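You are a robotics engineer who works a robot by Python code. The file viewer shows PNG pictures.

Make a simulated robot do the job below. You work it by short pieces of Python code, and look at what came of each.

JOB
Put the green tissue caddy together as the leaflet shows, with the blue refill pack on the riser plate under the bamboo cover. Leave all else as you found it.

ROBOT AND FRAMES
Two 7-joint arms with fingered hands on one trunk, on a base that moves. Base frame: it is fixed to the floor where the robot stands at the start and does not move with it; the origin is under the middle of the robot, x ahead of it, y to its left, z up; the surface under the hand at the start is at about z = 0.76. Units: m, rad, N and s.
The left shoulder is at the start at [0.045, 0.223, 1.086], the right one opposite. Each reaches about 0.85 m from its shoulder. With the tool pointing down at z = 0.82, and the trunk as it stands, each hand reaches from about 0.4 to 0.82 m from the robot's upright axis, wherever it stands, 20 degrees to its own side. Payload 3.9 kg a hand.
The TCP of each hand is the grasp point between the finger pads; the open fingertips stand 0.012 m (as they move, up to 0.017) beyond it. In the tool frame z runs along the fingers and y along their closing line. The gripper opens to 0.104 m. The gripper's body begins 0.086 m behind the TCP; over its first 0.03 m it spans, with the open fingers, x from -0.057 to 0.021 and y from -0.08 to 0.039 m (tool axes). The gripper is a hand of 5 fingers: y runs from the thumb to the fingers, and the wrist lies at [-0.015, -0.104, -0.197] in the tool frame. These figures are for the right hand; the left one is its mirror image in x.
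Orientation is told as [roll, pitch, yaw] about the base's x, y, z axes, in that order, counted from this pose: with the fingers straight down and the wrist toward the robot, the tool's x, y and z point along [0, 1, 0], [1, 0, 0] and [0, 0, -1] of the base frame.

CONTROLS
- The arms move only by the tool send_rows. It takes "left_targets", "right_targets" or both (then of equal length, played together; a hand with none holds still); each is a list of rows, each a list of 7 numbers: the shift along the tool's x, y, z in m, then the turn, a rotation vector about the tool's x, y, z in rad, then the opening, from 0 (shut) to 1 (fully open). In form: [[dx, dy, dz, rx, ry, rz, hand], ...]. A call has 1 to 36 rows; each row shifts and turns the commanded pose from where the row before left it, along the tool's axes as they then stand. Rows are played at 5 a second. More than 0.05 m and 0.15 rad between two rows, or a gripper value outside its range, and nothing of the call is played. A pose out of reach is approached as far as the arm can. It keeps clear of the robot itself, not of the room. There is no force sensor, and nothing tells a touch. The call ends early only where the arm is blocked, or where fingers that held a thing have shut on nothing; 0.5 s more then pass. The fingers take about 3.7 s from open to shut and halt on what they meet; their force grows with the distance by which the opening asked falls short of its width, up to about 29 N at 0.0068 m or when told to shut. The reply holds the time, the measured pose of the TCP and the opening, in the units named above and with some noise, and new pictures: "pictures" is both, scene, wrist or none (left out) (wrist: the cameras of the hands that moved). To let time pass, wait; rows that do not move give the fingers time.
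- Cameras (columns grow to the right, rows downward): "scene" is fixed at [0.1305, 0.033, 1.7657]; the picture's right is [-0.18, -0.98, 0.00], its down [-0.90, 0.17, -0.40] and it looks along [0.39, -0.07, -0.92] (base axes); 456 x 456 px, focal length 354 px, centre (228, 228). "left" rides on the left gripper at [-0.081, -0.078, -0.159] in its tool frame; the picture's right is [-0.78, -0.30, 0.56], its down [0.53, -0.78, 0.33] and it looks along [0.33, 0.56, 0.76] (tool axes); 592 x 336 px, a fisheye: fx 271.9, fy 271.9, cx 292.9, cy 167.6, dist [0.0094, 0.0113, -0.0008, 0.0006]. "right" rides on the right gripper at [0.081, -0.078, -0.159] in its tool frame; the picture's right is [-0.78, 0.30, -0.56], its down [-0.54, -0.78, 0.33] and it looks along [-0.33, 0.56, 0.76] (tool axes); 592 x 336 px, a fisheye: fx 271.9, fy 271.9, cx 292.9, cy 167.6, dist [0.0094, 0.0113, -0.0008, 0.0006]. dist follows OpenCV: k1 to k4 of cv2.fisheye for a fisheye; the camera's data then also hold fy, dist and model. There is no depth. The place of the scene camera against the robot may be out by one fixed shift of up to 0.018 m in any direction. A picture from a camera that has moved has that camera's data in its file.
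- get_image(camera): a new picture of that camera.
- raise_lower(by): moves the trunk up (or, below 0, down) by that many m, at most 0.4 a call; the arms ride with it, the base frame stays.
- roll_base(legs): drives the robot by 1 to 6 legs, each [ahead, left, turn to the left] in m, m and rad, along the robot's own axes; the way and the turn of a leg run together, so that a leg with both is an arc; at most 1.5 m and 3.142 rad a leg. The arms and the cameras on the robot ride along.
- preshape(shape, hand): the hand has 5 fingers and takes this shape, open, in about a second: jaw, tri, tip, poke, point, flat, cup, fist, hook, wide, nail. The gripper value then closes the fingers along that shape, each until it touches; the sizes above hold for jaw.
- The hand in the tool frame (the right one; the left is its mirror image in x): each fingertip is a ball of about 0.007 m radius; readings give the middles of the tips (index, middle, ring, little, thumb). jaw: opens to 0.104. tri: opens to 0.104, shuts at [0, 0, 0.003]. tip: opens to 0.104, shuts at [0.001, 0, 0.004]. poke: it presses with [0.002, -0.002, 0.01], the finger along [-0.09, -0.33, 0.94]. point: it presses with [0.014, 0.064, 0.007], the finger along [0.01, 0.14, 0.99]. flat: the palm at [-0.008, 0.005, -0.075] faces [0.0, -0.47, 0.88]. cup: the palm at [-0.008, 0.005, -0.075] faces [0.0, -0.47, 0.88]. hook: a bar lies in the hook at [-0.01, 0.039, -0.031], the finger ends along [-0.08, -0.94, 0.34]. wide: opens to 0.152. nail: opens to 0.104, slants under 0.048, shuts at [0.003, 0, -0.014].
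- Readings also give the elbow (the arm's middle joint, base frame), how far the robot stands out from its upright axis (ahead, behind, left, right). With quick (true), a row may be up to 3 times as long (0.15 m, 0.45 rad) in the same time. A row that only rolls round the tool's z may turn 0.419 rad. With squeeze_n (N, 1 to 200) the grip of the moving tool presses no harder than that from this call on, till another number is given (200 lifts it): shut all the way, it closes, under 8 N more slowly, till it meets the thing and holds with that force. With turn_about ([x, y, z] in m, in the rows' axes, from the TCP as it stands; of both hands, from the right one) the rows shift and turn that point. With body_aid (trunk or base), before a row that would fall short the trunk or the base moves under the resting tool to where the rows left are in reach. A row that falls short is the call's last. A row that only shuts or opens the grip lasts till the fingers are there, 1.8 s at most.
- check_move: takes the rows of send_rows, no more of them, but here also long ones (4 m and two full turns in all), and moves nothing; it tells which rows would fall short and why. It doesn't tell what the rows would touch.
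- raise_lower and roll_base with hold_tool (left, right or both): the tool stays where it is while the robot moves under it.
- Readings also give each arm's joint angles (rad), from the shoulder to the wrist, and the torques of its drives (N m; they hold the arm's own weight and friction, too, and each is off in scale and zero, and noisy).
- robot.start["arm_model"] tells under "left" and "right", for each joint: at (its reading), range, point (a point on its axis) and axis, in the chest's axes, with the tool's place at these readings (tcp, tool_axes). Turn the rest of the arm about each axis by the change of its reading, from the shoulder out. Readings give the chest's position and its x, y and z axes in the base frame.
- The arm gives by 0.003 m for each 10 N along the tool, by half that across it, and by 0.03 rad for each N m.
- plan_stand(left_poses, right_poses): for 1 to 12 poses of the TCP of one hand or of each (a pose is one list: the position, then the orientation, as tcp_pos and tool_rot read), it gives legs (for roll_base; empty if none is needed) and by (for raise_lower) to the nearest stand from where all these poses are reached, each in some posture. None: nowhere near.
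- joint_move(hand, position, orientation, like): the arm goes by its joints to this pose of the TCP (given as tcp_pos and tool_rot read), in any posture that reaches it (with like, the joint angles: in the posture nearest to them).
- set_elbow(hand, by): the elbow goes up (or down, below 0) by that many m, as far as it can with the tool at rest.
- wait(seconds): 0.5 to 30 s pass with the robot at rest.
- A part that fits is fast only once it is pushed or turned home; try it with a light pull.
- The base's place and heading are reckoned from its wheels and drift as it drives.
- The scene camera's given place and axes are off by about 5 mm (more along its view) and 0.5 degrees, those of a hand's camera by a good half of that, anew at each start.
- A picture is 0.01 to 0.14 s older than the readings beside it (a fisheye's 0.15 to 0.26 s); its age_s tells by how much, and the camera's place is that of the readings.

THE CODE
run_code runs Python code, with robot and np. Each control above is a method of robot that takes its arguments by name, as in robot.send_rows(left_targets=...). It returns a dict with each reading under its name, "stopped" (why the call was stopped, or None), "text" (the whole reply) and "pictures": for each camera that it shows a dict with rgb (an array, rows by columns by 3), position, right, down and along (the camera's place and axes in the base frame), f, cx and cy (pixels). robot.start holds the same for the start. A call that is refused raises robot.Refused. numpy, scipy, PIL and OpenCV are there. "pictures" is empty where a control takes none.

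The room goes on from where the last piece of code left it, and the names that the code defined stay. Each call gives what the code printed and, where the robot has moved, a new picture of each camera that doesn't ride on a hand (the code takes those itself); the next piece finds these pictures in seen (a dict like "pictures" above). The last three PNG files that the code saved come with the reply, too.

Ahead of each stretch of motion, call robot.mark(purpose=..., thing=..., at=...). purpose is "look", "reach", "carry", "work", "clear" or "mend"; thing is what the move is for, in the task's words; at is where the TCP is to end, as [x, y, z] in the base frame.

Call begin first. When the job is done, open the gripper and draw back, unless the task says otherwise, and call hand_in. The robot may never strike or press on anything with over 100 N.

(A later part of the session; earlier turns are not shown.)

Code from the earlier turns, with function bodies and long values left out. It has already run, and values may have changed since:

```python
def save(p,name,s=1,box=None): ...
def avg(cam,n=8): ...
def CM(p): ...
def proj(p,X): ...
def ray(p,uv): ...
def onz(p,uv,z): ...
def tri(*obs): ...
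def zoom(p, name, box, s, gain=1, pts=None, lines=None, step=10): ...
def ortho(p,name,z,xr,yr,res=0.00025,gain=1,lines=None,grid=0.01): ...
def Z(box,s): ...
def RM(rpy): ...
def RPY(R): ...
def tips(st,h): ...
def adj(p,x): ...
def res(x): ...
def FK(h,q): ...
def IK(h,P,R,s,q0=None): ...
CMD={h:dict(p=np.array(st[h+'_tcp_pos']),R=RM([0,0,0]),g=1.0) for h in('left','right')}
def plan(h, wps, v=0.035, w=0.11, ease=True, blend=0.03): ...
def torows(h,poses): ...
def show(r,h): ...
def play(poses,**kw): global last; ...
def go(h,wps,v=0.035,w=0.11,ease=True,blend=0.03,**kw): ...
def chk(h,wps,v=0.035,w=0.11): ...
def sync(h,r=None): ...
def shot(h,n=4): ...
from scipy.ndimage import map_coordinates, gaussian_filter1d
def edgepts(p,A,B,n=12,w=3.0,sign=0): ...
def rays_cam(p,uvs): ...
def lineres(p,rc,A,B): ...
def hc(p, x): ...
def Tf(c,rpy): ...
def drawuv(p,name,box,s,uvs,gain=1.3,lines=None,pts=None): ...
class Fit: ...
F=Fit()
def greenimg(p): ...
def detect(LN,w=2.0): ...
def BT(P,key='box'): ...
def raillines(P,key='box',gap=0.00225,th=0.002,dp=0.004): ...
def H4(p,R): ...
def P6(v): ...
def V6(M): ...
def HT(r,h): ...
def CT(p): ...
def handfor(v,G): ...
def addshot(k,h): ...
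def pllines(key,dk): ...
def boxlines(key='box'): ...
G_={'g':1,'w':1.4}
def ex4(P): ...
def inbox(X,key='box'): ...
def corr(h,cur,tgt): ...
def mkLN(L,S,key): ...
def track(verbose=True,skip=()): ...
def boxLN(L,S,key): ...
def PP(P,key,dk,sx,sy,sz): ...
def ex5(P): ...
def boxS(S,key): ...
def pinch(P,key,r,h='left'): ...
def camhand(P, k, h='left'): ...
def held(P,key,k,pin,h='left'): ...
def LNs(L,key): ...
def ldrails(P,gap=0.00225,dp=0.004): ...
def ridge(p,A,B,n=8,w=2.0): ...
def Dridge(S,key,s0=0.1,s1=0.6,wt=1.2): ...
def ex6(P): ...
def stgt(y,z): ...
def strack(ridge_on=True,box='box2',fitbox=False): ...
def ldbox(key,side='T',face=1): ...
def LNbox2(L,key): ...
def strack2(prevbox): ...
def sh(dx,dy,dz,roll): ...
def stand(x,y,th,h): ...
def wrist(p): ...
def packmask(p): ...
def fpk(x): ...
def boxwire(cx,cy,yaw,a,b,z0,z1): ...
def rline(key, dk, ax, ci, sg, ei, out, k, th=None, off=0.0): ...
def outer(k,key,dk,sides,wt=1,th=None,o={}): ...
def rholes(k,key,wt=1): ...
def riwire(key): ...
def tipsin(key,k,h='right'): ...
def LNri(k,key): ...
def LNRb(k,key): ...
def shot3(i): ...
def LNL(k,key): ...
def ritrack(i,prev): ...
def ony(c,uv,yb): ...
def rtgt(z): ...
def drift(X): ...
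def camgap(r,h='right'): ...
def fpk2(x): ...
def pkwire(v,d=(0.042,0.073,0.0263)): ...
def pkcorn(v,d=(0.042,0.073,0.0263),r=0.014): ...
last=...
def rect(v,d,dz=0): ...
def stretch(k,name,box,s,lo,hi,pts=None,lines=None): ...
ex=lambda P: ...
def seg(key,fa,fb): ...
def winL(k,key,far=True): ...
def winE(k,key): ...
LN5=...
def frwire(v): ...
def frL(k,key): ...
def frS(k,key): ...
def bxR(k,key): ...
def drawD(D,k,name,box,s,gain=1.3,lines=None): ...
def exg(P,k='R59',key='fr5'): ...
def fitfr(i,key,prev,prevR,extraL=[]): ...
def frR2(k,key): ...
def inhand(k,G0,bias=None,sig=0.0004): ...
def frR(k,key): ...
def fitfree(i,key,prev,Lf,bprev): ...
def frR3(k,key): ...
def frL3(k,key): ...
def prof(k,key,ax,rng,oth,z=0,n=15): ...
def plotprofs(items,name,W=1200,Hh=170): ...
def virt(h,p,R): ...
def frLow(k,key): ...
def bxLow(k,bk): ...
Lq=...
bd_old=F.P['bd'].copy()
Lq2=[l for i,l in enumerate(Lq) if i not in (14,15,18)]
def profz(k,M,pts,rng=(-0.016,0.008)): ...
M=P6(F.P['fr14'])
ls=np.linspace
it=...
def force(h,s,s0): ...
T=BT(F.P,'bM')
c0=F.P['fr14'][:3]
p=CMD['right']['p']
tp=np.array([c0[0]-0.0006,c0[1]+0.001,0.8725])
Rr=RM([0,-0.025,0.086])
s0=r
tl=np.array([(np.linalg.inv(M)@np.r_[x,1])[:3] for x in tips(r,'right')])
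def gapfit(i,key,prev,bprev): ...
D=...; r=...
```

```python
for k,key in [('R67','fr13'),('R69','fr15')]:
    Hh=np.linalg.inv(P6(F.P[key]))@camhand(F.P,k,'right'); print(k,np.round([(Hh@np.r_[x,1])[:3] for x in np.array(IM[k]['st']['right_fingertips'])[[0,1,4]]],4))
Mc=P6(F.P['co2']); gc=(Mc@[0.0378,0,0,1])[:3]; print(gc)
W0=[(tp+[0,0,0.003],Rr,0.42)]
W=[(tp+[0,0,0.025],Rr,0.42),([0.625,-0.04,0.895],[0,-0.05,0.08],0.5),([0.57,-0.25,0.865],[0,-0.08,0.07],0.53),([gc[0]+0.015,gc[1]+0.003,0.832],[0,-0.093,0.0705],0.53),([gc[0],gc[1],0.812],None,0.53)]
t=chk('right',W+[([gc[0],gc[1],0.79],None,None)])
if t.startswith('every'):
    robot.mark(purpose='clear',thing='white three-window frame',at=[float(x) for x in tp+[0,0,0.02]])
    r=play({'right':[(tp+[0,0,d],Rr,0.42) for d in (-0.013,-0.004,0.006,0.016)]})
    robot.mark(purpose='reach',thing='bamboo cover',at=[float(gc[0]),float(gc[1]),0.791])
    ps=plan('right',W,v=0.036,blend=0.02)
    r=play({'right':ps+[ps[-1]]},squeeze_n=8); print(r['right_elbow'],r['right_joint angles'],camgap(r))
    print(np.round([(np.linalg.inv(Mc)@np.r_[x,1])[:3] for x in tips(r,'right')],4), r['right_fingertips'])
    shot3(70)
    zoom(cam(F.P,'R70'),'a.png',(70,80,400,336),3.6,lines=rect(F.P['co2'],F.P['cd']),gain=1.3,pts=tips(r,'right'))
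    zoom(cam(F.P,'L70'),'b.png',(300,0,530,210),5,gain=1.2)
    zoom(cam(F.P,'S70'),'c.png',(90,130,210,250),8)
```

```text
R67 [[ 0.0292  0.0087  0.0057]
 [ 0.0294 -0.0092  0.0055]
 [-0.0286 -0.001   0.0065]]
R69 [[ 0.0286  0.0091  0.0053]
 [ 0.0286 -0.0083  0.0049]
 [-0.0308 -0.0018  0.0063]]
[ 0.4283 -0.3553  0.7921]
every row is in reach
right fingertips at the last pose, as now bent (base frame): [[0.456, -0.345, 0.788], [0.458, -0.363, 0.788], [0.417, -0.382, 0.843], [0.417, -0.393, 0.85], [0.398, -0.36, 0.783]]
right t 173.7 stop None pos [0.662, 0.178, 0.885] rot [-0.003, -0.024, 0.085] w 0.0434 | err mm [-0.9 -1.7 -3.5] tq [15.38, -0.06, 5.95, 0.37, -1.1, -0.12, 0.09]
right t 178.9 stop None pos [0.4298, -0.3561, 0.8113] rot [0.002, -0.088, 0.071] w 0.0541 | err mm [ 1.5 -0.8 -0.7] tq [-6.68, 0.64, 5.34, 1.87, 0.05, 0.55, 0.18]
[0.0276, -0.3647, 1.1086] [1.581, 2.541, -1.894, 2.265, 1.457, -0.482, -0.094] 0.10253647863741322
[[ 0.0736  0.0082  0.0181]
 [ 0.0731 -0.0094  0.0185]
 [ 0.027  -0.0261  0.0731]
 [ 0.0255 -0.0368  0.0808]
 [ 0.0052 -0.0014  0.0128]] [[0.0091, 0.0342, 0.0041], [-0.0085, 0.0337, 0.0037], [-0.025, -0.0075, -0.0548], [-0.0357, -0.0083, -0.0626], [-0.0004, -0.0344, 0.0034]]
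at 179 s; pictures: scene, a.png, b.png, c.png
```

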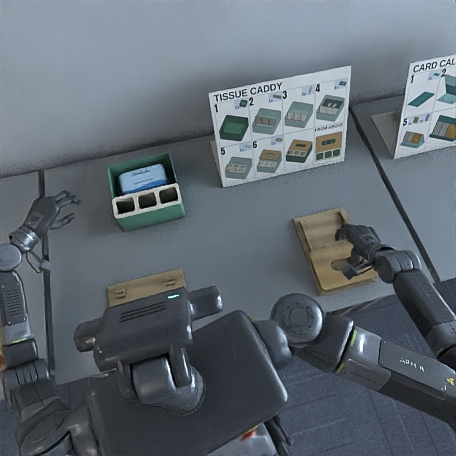

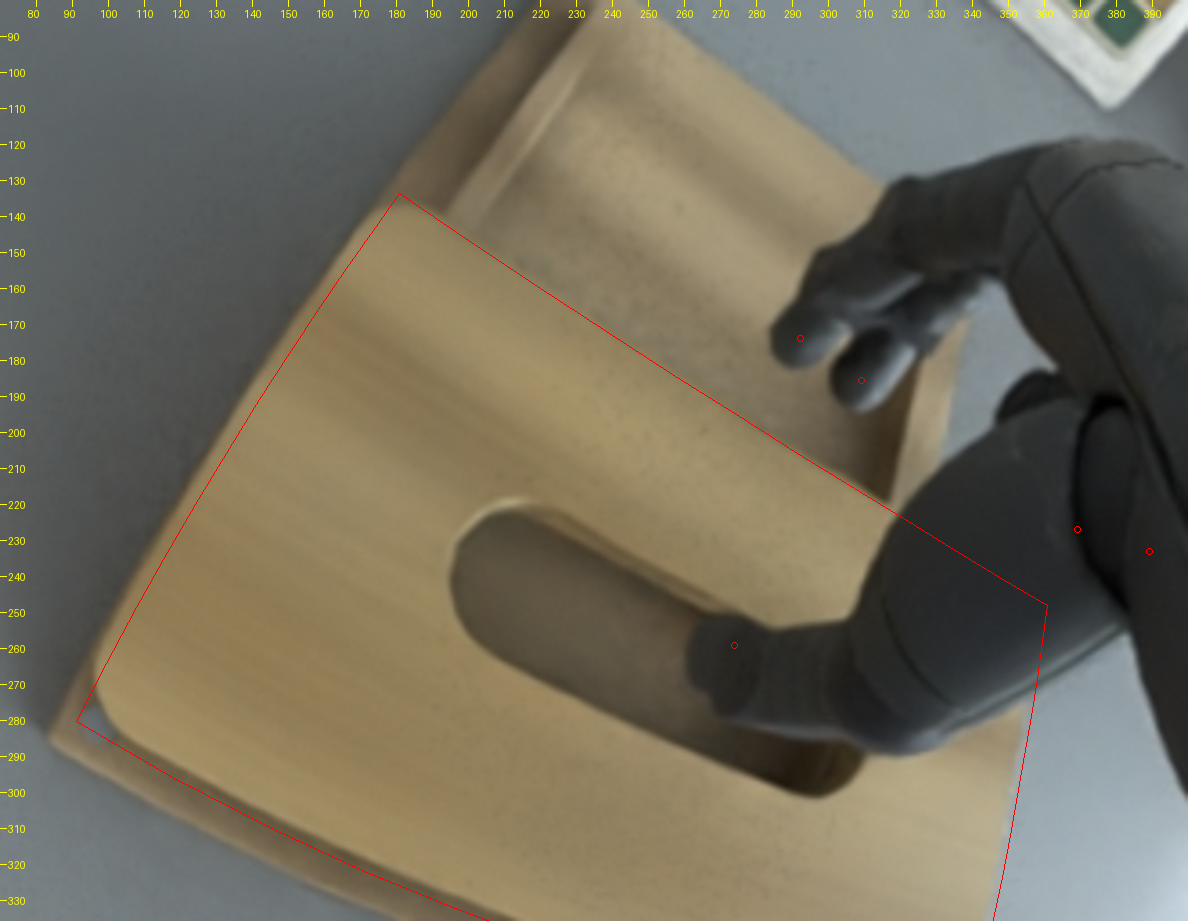

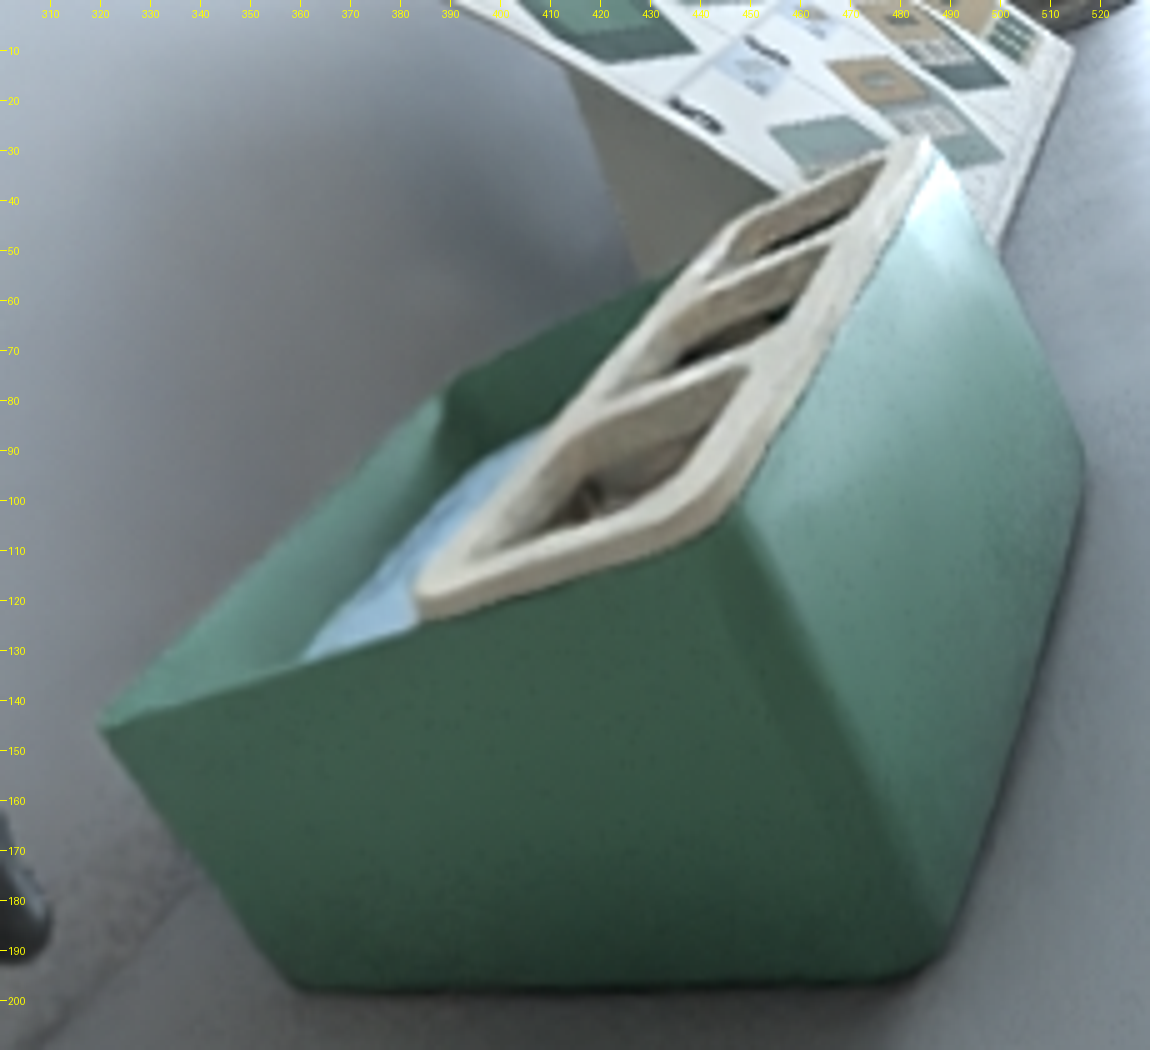

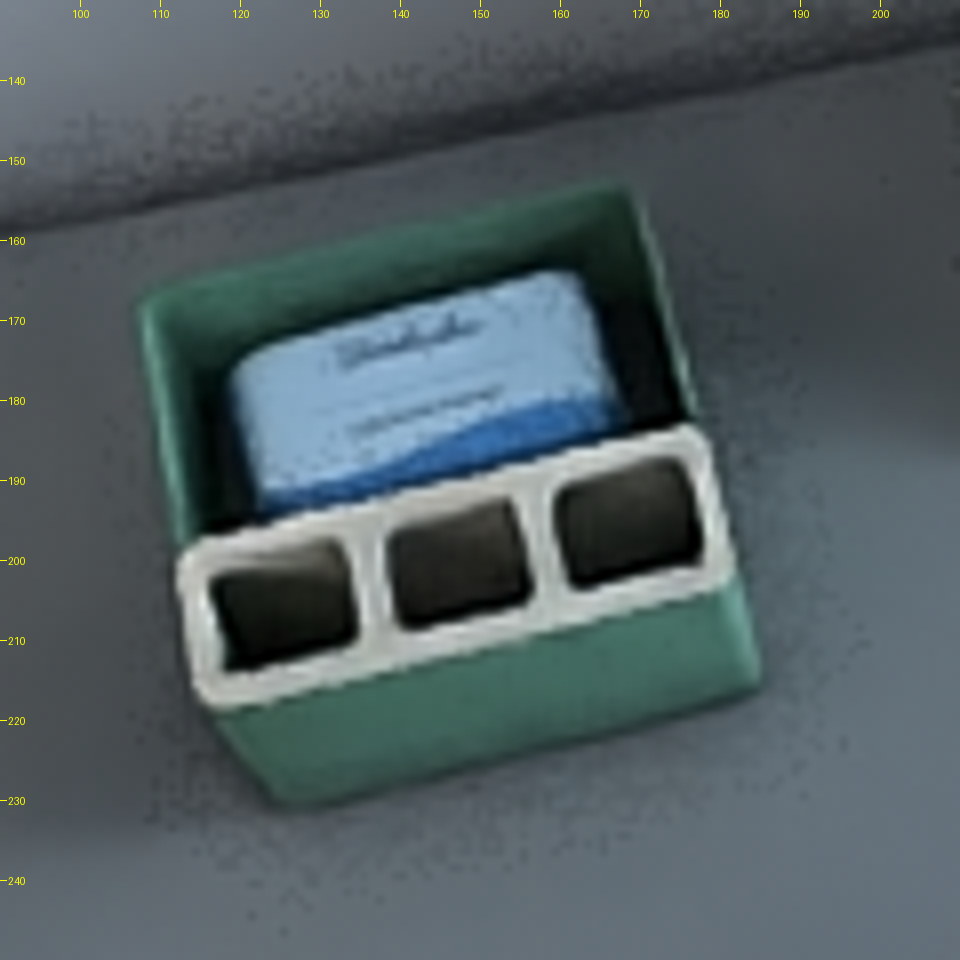

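```python
F.add('cs',np.array([-0.016,0.016,0.048,-0.048,0.009]),[.002]*5)
def slotR(k,key,far=True):
    L=[(k,seg(key,lambda P:[P['cs'][0],-.028,0],lambda P:[P['cs'][0],.028,0]),0,1,1,{'n':8}),(k,seg(key,lambda P:[-.002,P['cs'][2],0],lambda P:[.002,P['cs'][2],0]),0,1,1,{'n':3})]
    if far: L+=[(k,seg(key,lambda P:[P['cs'][1],.002,-P['cs'][4]],lambda P:[P['cs'][1],.028,-P['cs'][4]]),0,1,.7,{'n':5,'w':.7})]
    return L
F.add('cd',F.P['cd'].copy(),[.002,.001,.001])
LC=outer('R70','co2','cd',[('+x',.35,.9),('-x',.62,.92),('+y',.12,.88),('-y',.42,.7)])+slotR('R70','co2')
LC+=[('R56',seg('co2',lambda P:[P['cs'][1],-.01,0],lambda P:[P['cs'][1],.028,0]),0,1,1,{'n':8}),('R57',seg('co2',lambda P:[P['cs'][1],-.01,0],lambda P:[P['cs'][1],.028,0]),0,1,1,{'n':8})]
for w in (3.5,2,1.5):
    D=detect(LN5+LC,w if w<3 else 1.5) if w<3 else detect(LN5,1.5)+detect(LC,w)
    F.solve(mkres(D,extra=ex),['fr2','fr3','fr4','co2','cd','cs','nR52','nR48','nR53','nR55','nR56','nR57','nR70'])
report(D[len(LN5):]); print(F.P['co2'],F.P['cd'],F.P['cs'],F.P['nR70'],F.P['fr2'])
Hh=np.linalg.inv(P6(F.P['co2']))@camhand(F.P,'R70','right'); print(V6(Hh),np.round([(Hh@np.r_[x,1])[:3] for x in np.array(IM['R70']['st']['right_fingertips'])[[0,1,4]]],4))
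def cowire(v):
    s=F.P['cs']; M=P6(np.array(v,float)); return rect(v,F.P['cd'])+rect(v,F.P['cd'],-F.P['cd'][2])+[[(M@[x,y,0,1])[:3] for x,y in [(s[0],s[2]),(s[1],s[2]),(s[1],s[3]),(s[0],s[3]),(s[0],s[2])]]]
drawD(D,'R70','a.png',(70,80,400,336),3.6,lines=cowire(F.P['co2']))
ortho(cam(F.P,'R70'),'b.png',F.P['co2'][2],(0.31,0.47),(-0.47,-0.24),res=0.0002,gain=1.3)
```

```text
0:R70 n10 -0.09/0.55; 1:R70 n10 0.04/0.12; 2:R70 n0 0.00/0.00; 3:R70 n10 -0.08/0.21; 4:R70 n8 0.01/0.12; 5:R70 n0 0.00/0.00; 6:R70 n5 0.26/0.07; 7:R56 n8 -0.11/0.53; 8:R57 n8 -0.04/0.50; 
[ 0.3911 -0.3572  0.7927 -0.     -0.      0.0691] [0.0587 0.0964 0.0042] [-0.0158  0.0159  0.048  -0.048   0.0078] [ 0.0007  0.0005 -0.0007 -0.0006  0.0007 -0.0003] [ 0.5119 -0.3525  0.7909 -0.      0.      0.0645]
[ 0.0367 -0.0007  0.0193  3.0542  0.0003  1.5732] [[ 0.0711  0.0085  0.0182]
 [ 0.0706 -0.0091  0.0186]
 [ 0.0027 -0.0012  0.0129]]
at 179 s; pictures: a.png, b.png
```

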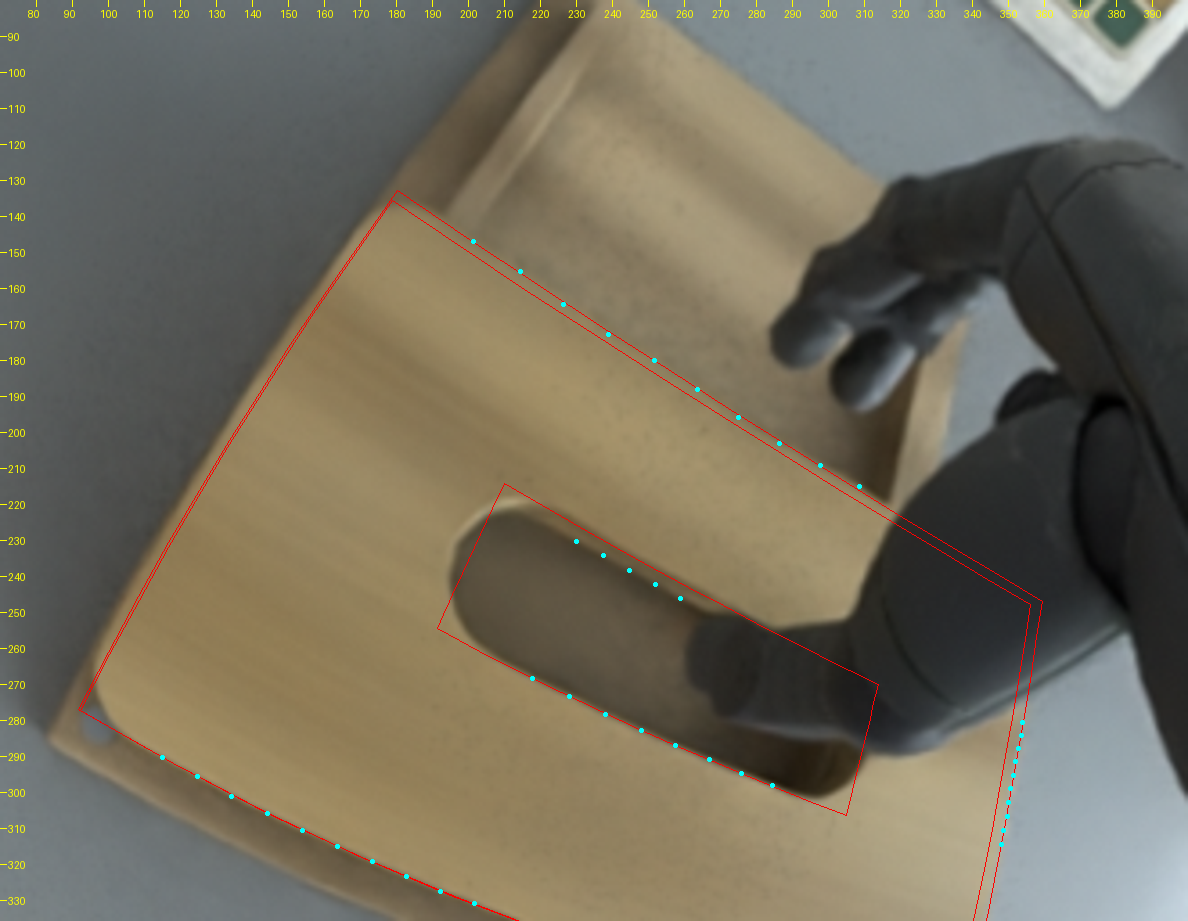

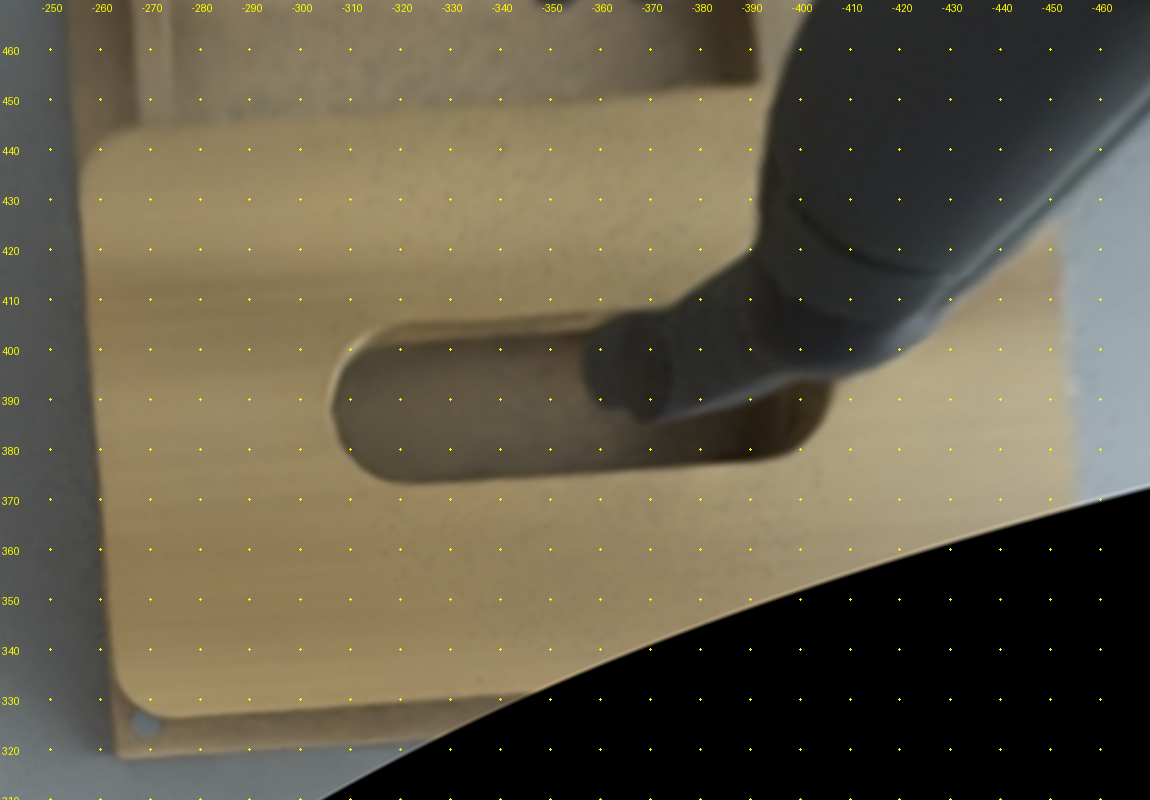

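```python
F.add('cd',np.array([0.0592,0.0975,0.0043]),[.001,.0002,.0002])
F.add('co2',F.P['co2'].copy(),[.003,.003,.002,.0005,.0005,.02])
F.P['cs'][2]=0.0498; F.add('cs',F.P['cs'].copy(),[.002,.002,.002,.002,.0007])
LC=LC[:-2]
for w in (2,1.5):
    D=detect(LN5+LC,w)
    F.solve(mkres(D,extra=ex),['fr2','fr3','fr4','co2','cd','cs','nR52','nR48','nR53','nR55','nR56','nR57','nR70'])
report([D[i] for i in (9,10,11,12,13,14,15,21,22,30,31,35,36,37,59,60,61,62)]+D[len(LN5):]); print(F.P['co2'],F.P['cd'],F.P['cs'],F.P['nR70'],F.P['fr2'])
Hh=np.linalg.inv(P6(F.P['co2']))@camhand(F.P,'R70','right'); print(V6(Hh),np.round([(Hh@np.r_[x,1])[:3] for x in np.array(IM['R70']['st']['right_fingertips'])[[0,1,4]]],4))
```

```text
0:R52 n10 0.21/0.15; 1:R52 n10 0.09/0.75; 2:R52 n10 0.10/0.14; 3:S49 n10 -0.55/0.26; 4:S49 n10 -0.23/0.08; 5:S49 n10 0.03/0.11; 6:S49 n10 -0.64/0.14; 7:R53 n10 -0.02/0.19; 8:R53 n10 -0.16/0.68; 9:R55 n10 -0.12/0.27; 10:R55 n10 0.05/0.14; 11:R56 n10 0.00/0.17; 12:R56 n10 0.15/0.47; 13:R56 n10 0.01/0.13; 14:R57 n10 -0.10/0.25; 15:R57 n9 0.17/0.39; 16:R57 n10 0.05/0.26; 17:R57 n6 -0.00/0.48; 18:R70 n10 0.02/0.64; 19:R70 n10 0.04/0.12; 20:R70 n10 -0.13/0.15; 21:R70 n10 -0.03/0.19; 22:R70 n8 -0.00/0.13; 23:R70 n3 -0.01/0.28; 24:R70 n5 0.01/0.07; 
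[ 0.3913 -0.3579  0.7917 -0.     -0.      0.0691] [0.0589 0.0974 0.0043] [-0.0159  0.016   0.0499 -0.048   0.0078] [ 0.0014  0.0015  0.0003 -0.0011  0.0012 -0.0007] [ 0.512  -0.3523  0.7908 -0.      0.      0.0642]
[ 0.0365 -0.0015  0.0195  3.0545  0.001   1.5731] [[ 0.071   0.0077  0.0184]
 [ 0.0705 -0.0099  0.0188]
 [ 0.0026 -0.002   0.0131]]
at 179 s; pictures: none, as the robot has not moved
```

```python
p=CMD['right']; tp=p['p']+np.array([0.0006,0.0015,-0.0205])
ps=plan('right',[(tp+[0,0,0.010],None,None),(tp,None,None)],v=0.008,blend=0.002)
r=play({'right':ps+[ps[-1]]})
shot3(71)
def coR(k,key): return outer(k,key,'cd',[('+x',.38,.9),('-x',.66,.9),('+y',.12,.88),('-y',.45,.66)])+slotR(k,key)
for w in (3,1.5):
    D=detect(coR('R71','co2'),w); F.solve(mkres(D),['nR71'])
report(D); print(F.P['nR71'])
Hh=np.linalg.inv(P6(F.P['co2']))@camhand(F.P,'R71','right'); print(V6(Hh),np.round([(Hh@np.r_[x,1])[:3] for x in np.array(IM['R71']['st']['right_fingertips'])[[0,1,4]]],4))
drawD(D,'R71','a.png',(70,80,400,336),3.6,lines=cowire(F.P['co2']))
```

```text
right t 180.3 stop None pos [0.4292, -0.3533, 0.7915] rot [0.002, -0.088, 0.071] w 0.0541 | err mm [ 0.3  0.5 -0. ] tq [-6.93, 2.02, 4.96, 2.0, 0.08, 0.53, 0.11]
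0:R71 n8 0.38/0.51; 1:R71 n9 0.04/0.16; 2:R71 n9 -0.02/0.23; 3:R71 n10 -0.17/0.40; 4:R71 n8 -0.28/0.12; 5:R71 n3 -0.02/0.12; 6:R71 n5 0.12/0.12; 
[ 0.0009  0.0009  0.0002 -0.001   0.0008 -0.0008]
[ 0.0376  0.0018 -0.0014  3.0514 -0.0006  1.5721] [[ 0.072   0.0109 -0.0024]
 [ 0.0715 -0.0067 -0.0021]
 [ 0.0036  0.0013 -0.0079]]
at 180 s; pictures: scene, a.png
```

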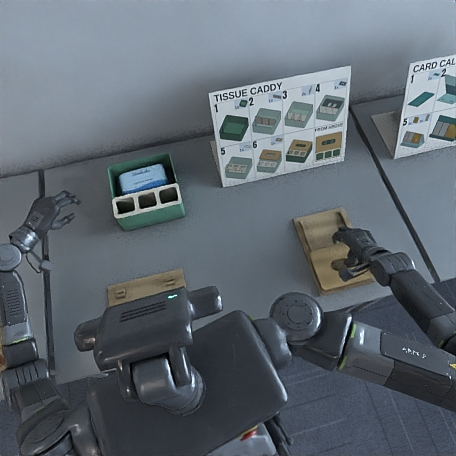

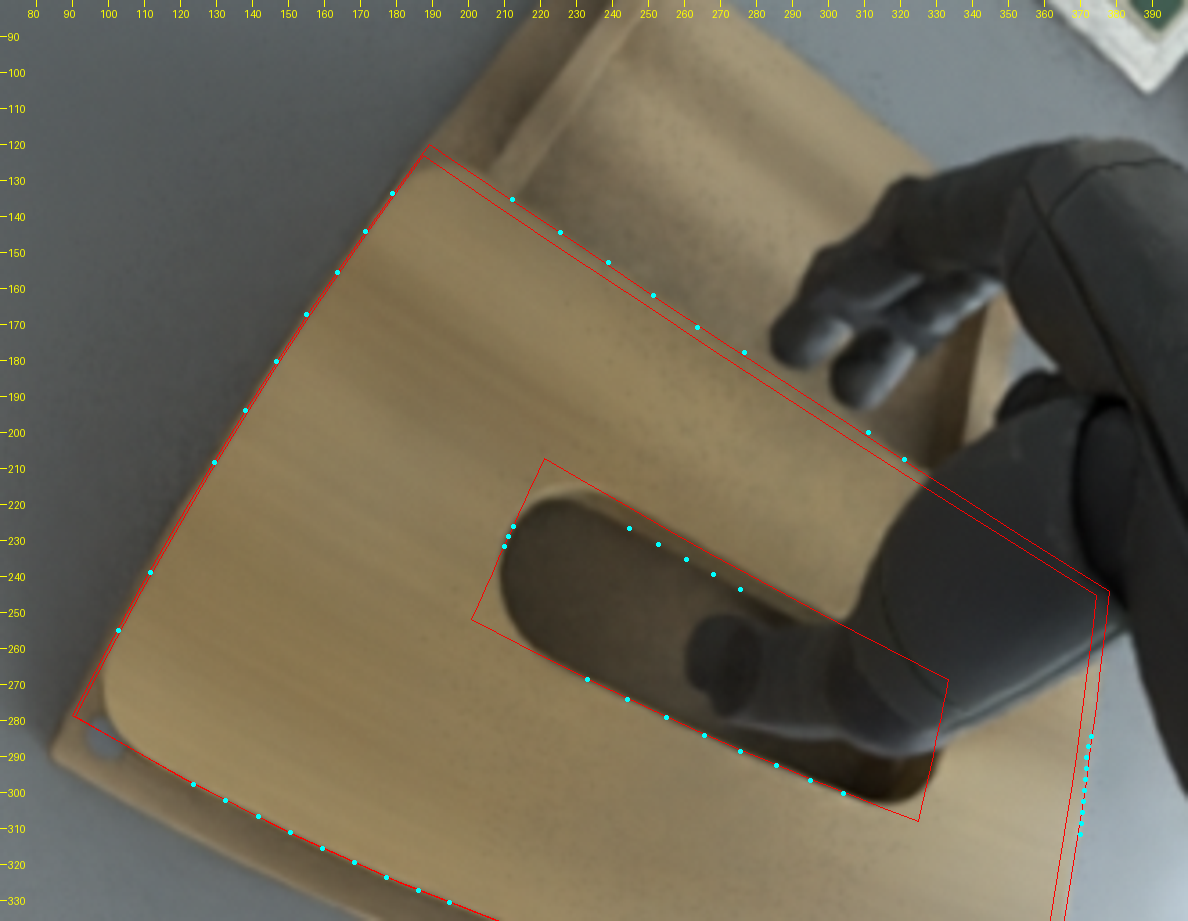

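```python
p=CMD['right']; tp=p['p']
r=play({'right':[(tp,p['R'],0.0)]*2},squeeze_n=8); print(r['right_fingertips'])
shot3(72)
def fitcoR(k,key,init,sig,extra=None):
    F.add(key,np.array(init,float),sig)
    for w in (4,2,1.5):
        D=detect(coR(k,key),w); F.solve(mkres(D,extra=extra),[key])
    report(D); print(F.P[key]); return D
F.P['nR72']=F.P['nR71'].copy()
D=fitcoR('R72','co3',F.P['co2'],[.003,.003,.0005,.004,.01,.03])
Gc=np.linalg.inv(camhand(F.P,'R72','right'))@P6(F.P['co3'])
drawD(D,'R72','a.png',(70,80,400,336),3.6,lines=cowire(F.P['co3']))
if 0.036<r['right_gripper_width']<0.046:
    robot.mark(purpose='carry',thing='bamboo cover',at=[float(x) for x in T(0.0725,0,0.858)])
    ps=plan('right',[(tp+[0,0,0.012],None,None)],v=0.005)
    r=play({'right':ps+[ps[-1]]}); print(r['right_fingertips'])
    shot3(73); F.P['nR73']=F.P['nR71'].copy()
    v=V6(camhand(F.P,'R73','right')@Gc); print(v)
    zoom(cam(F.P,'R73'),'b.png',(70,80,400,336),3.6,lines=cowire(v),gain=1.3)
```

```text
right t 182.0 stop None pos [0.4291, -0.3533, 0.7914] rot [0.0, -0.088, 0.071] w 0.0382 | err mm [ 0.2  0.5 -0.1] tq [-6.64, 1.08, 4.87, 1.67, 0.1, 0.63, 0.15]
[[0.0091, 0.0254, 0.0043], [-0.0089, 0.0261, 0.0036], [-0.0235, -0.0079, -0.0616], [-0.0361, -0.0086, -0.0675], [0.0008, -0.0284, 0.0032]]
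0:R72 n8 -0.06/0.60; 1:R72 n8 0.09/0.20; 2:R72 n10 -0.04/0.32; 3:R72 n10 -0.17/0.44; 4:R72 n8 -0.17/0.12; 5:R72 n3 0.33/0.12; 6:R72 n4 0.24/0.15; 
[ 0.3889 -0.3582  0.7914  0.0027 -0.0001  0.0697]
right t 183.4 stop None pos [0.4288, -0.3543, 0.803] rot [0.002, -0.091, 0.07] w 0.0377 | err mm [-0.1 -0.5 -0.5] tq [-6.75, 2.52, 5.33, 1.21, 0.22, 0.69, 0.11]
[[0.0091, 0.0254, 0.0043], [-0.0089, 0.0261, 0.0036], [-0.0252, -0.0055, -0.0653], [-0.0367, -0.0052, -0.0695], [0.0008, -0.0284, 0.0032]]
[ 0.3883 -0.36    0.8027  0.0014 -0.0008  0.0708]
at 183 s; pictures: scene, a.png, b.png
```

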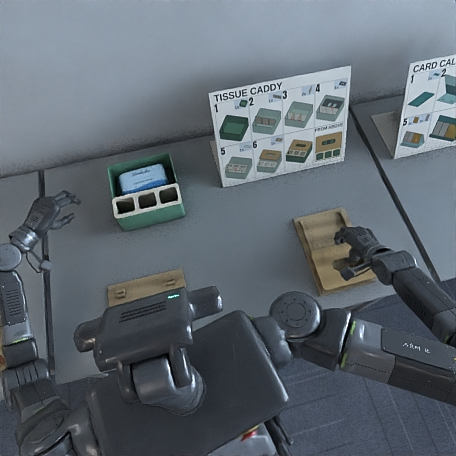

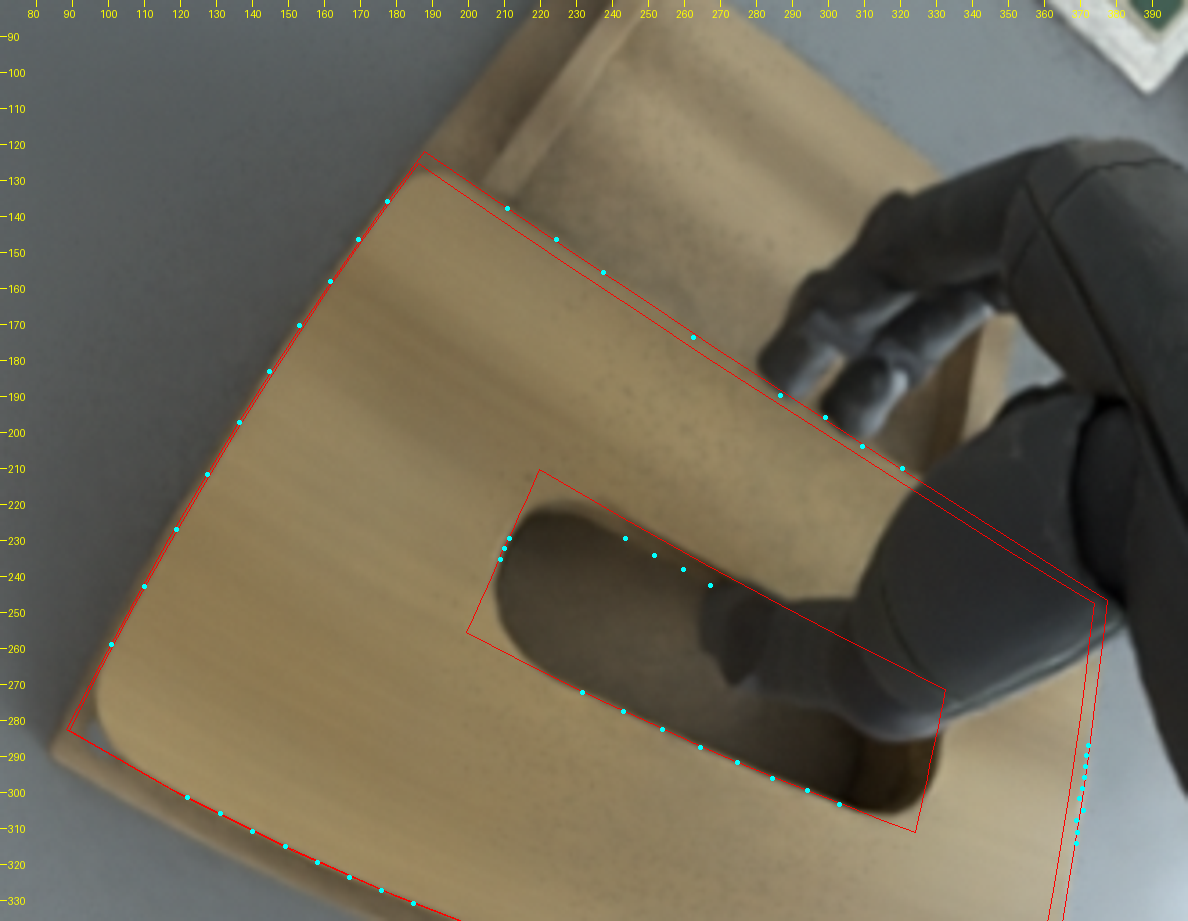

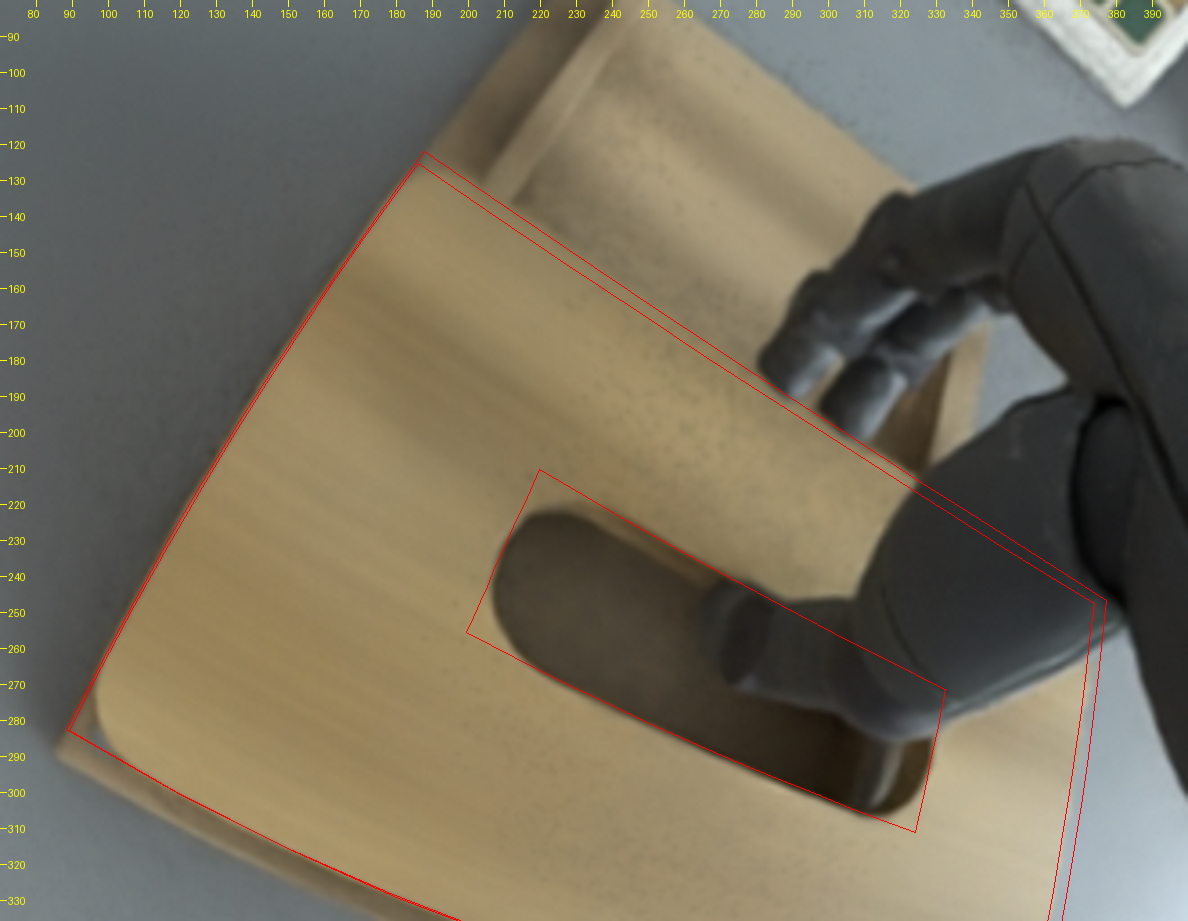

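```python
D=fitcoR('R73','co4',v,[.002,.002,.002,.03,.03,.03]); print(V6(np.linalg.inv(P6(v))@P6(F.P['co4'])))
cS=cam(F.P,'S70')
for uv in [(95,158.5),(150,147.5),(205,136.5)]:
    X=onz(cS,np.array(uv,float),0.7625); print(X,inbox(X,'bM'))
cR=cam(F.P,'R49')
for uv in [(175,42),(200,76),(225,112)]:
    X=onz(cR,np.array(uv,float),0.7625); print(X,inbox(X,'bM'))
by=0.086
p_,R_=handfor(np.r_[T(0.036,0,0.880),0,0,by],Gc); print(p_,RPY(R_))
W=[([0.46,-0.352,0.832],None,None),([0.60,-0.24,0.868],None,None),([0.64,-0.07,0.90],None,None),(p_+[-0.012,-0.025,0.014],R_,None),(p_+[0,0,0.002],R_,None)]
t=robot.check_move(right_targets=torows('right',plan('right',W+[(p_+[0,0,-0.025],R_,None)],v=0.032,blend=0.025)))['text']; print(t)
print(IK('right',p_,R_,last,IM['R62']['st']['right_joint angles']))
```

```text
0:R73 n7 0.08/0.48; 1:R73 n8 0.05/0.12; 2:R73 n10 0.05/0.19; 3:R73 n10 0.01/0.30; 4:R73 n8 -0.06/0.11; 5:R73 n3 -0.22/0.17; 6:R73 n4 -0.28/0.22; 
[ 0.3879 -0.36    0.8015  0.0236 -0.0192  0.069 ]
[-0.0003  0.     -0.0012  0.0223 -0.0184 -0.0018]
[0.9164 0.3473 0.7625] [0.2058 0.1471 0.7625]
[0.9253 0.1599 0.7625] [ 0.1989 -0.0404  0.7625]
[ 0.9343 -0.0332  0.7625] [ 0.1917 -0.2335  0.7625]
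[0.9206 0.3    0.7625] [0.2061 0.0997 0.7625]
[0.9235 0.2392 0.7625] [0.2038 0.0388 0.7625]
[0.9235 0.1721 0.7625] [ 0.1982 -0.028   0.7625]
[0.7991 0.1917 0.8788] [-0.0025 -0.0888  0.0873]
every row is in reach
right fingertips at the last pose, as now bent (base frame): [[0.824, 0.202, 0.85], [0.826, 0.184, 0.85], [0.79, 0.165, 0.916], [0.791, 0.153, 0.921], [0.771, 0.188, 0.846]]
(array([ 1.7656,  0.342 , -1.7665,  1.2487,  0.9805, -1.1489,  1.2937]), np.float64(4.641564216242121e-05), array([ 0.5453, -0.1024,  1.1056]))
at 183 s; pictures: scene
```

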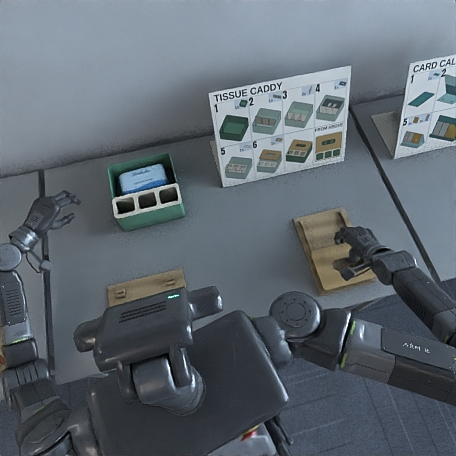

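```python
W=[([0.46,-0.352,0.835],None,None),([0.60,-0.24,0.875],None,None),([0.64,-0.07,0.908],None,None),(p_+[-0.012,-0.025,0.024],R_,None),(p_+[0,0,0.011],R_,None)]
ps=plan('right',W,v=0.034,blend=0.03); print(len(ps))
t=robot.check_move(right_targets=torows('right',ps))['text']; print(t[:60])
if t.startswith('every'):
    r=play({'right':ps+[ps[-1]]}); print(r['right_fingertips'],r['right_joint angles'],r['right_elbow'])
    shot3(74); F.P['nR74']=F.P['nR68'].copy(); F.P['nL74']=F.P['nL68'].copy()
    Gc2=np.linalg.inv(camhand(F.P,'R73','right'))@P6(F.P['co4'])
    v=V6(camhand(F.P,'R74','right')@Gc2); print(v)
    zoom(cam(F.P,'R74'),'a.png',(40,80,400,336),3.3,lines=cowire(v)+frwire(F.P['fr14'])+boxlines('bM'),gain=1.3)
    zoom(cam(F.P,'L74'),'b.png',(280,0,510,180),5.2,gain=1.2,lines=cowire(v))
    zoom(cam(F.P,'S74'),'c.png',(90,120,210,240),8,lines=cowire(v))
```

```text
23
every row is in reach
right fingertips at the last pose, as 
right t 189.2 stop None pos [0.8004, 0.19, 0.8864] rot [-0.006, -0.085, 0.087] w 0.0374 | err mm [ 1.3 -1.7 -3.4] tq [19.57, 0.26, 5.97, 1.73, -1.02, 0.11, 0.15]
[[0.0091, 0.0254, 0.0043], [-0.0089, 0.0261, 0.0036], [-0.0252, -0.0055, -0.0653], [-0.0367, -0.0052, -0.0695], [0.0008, -0.0284, 0.0032]] [1.627, 0.361, -1.491, 1.267, 0.826, -1.292, 1.18] [0.5453, -0.1057, 1.0699]
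[ 0.7599  0.1851  0.8873  0.0169 -0.0162  0.086 ]
at 189 s; pictures: scene, a.png, b.png, c.png
```

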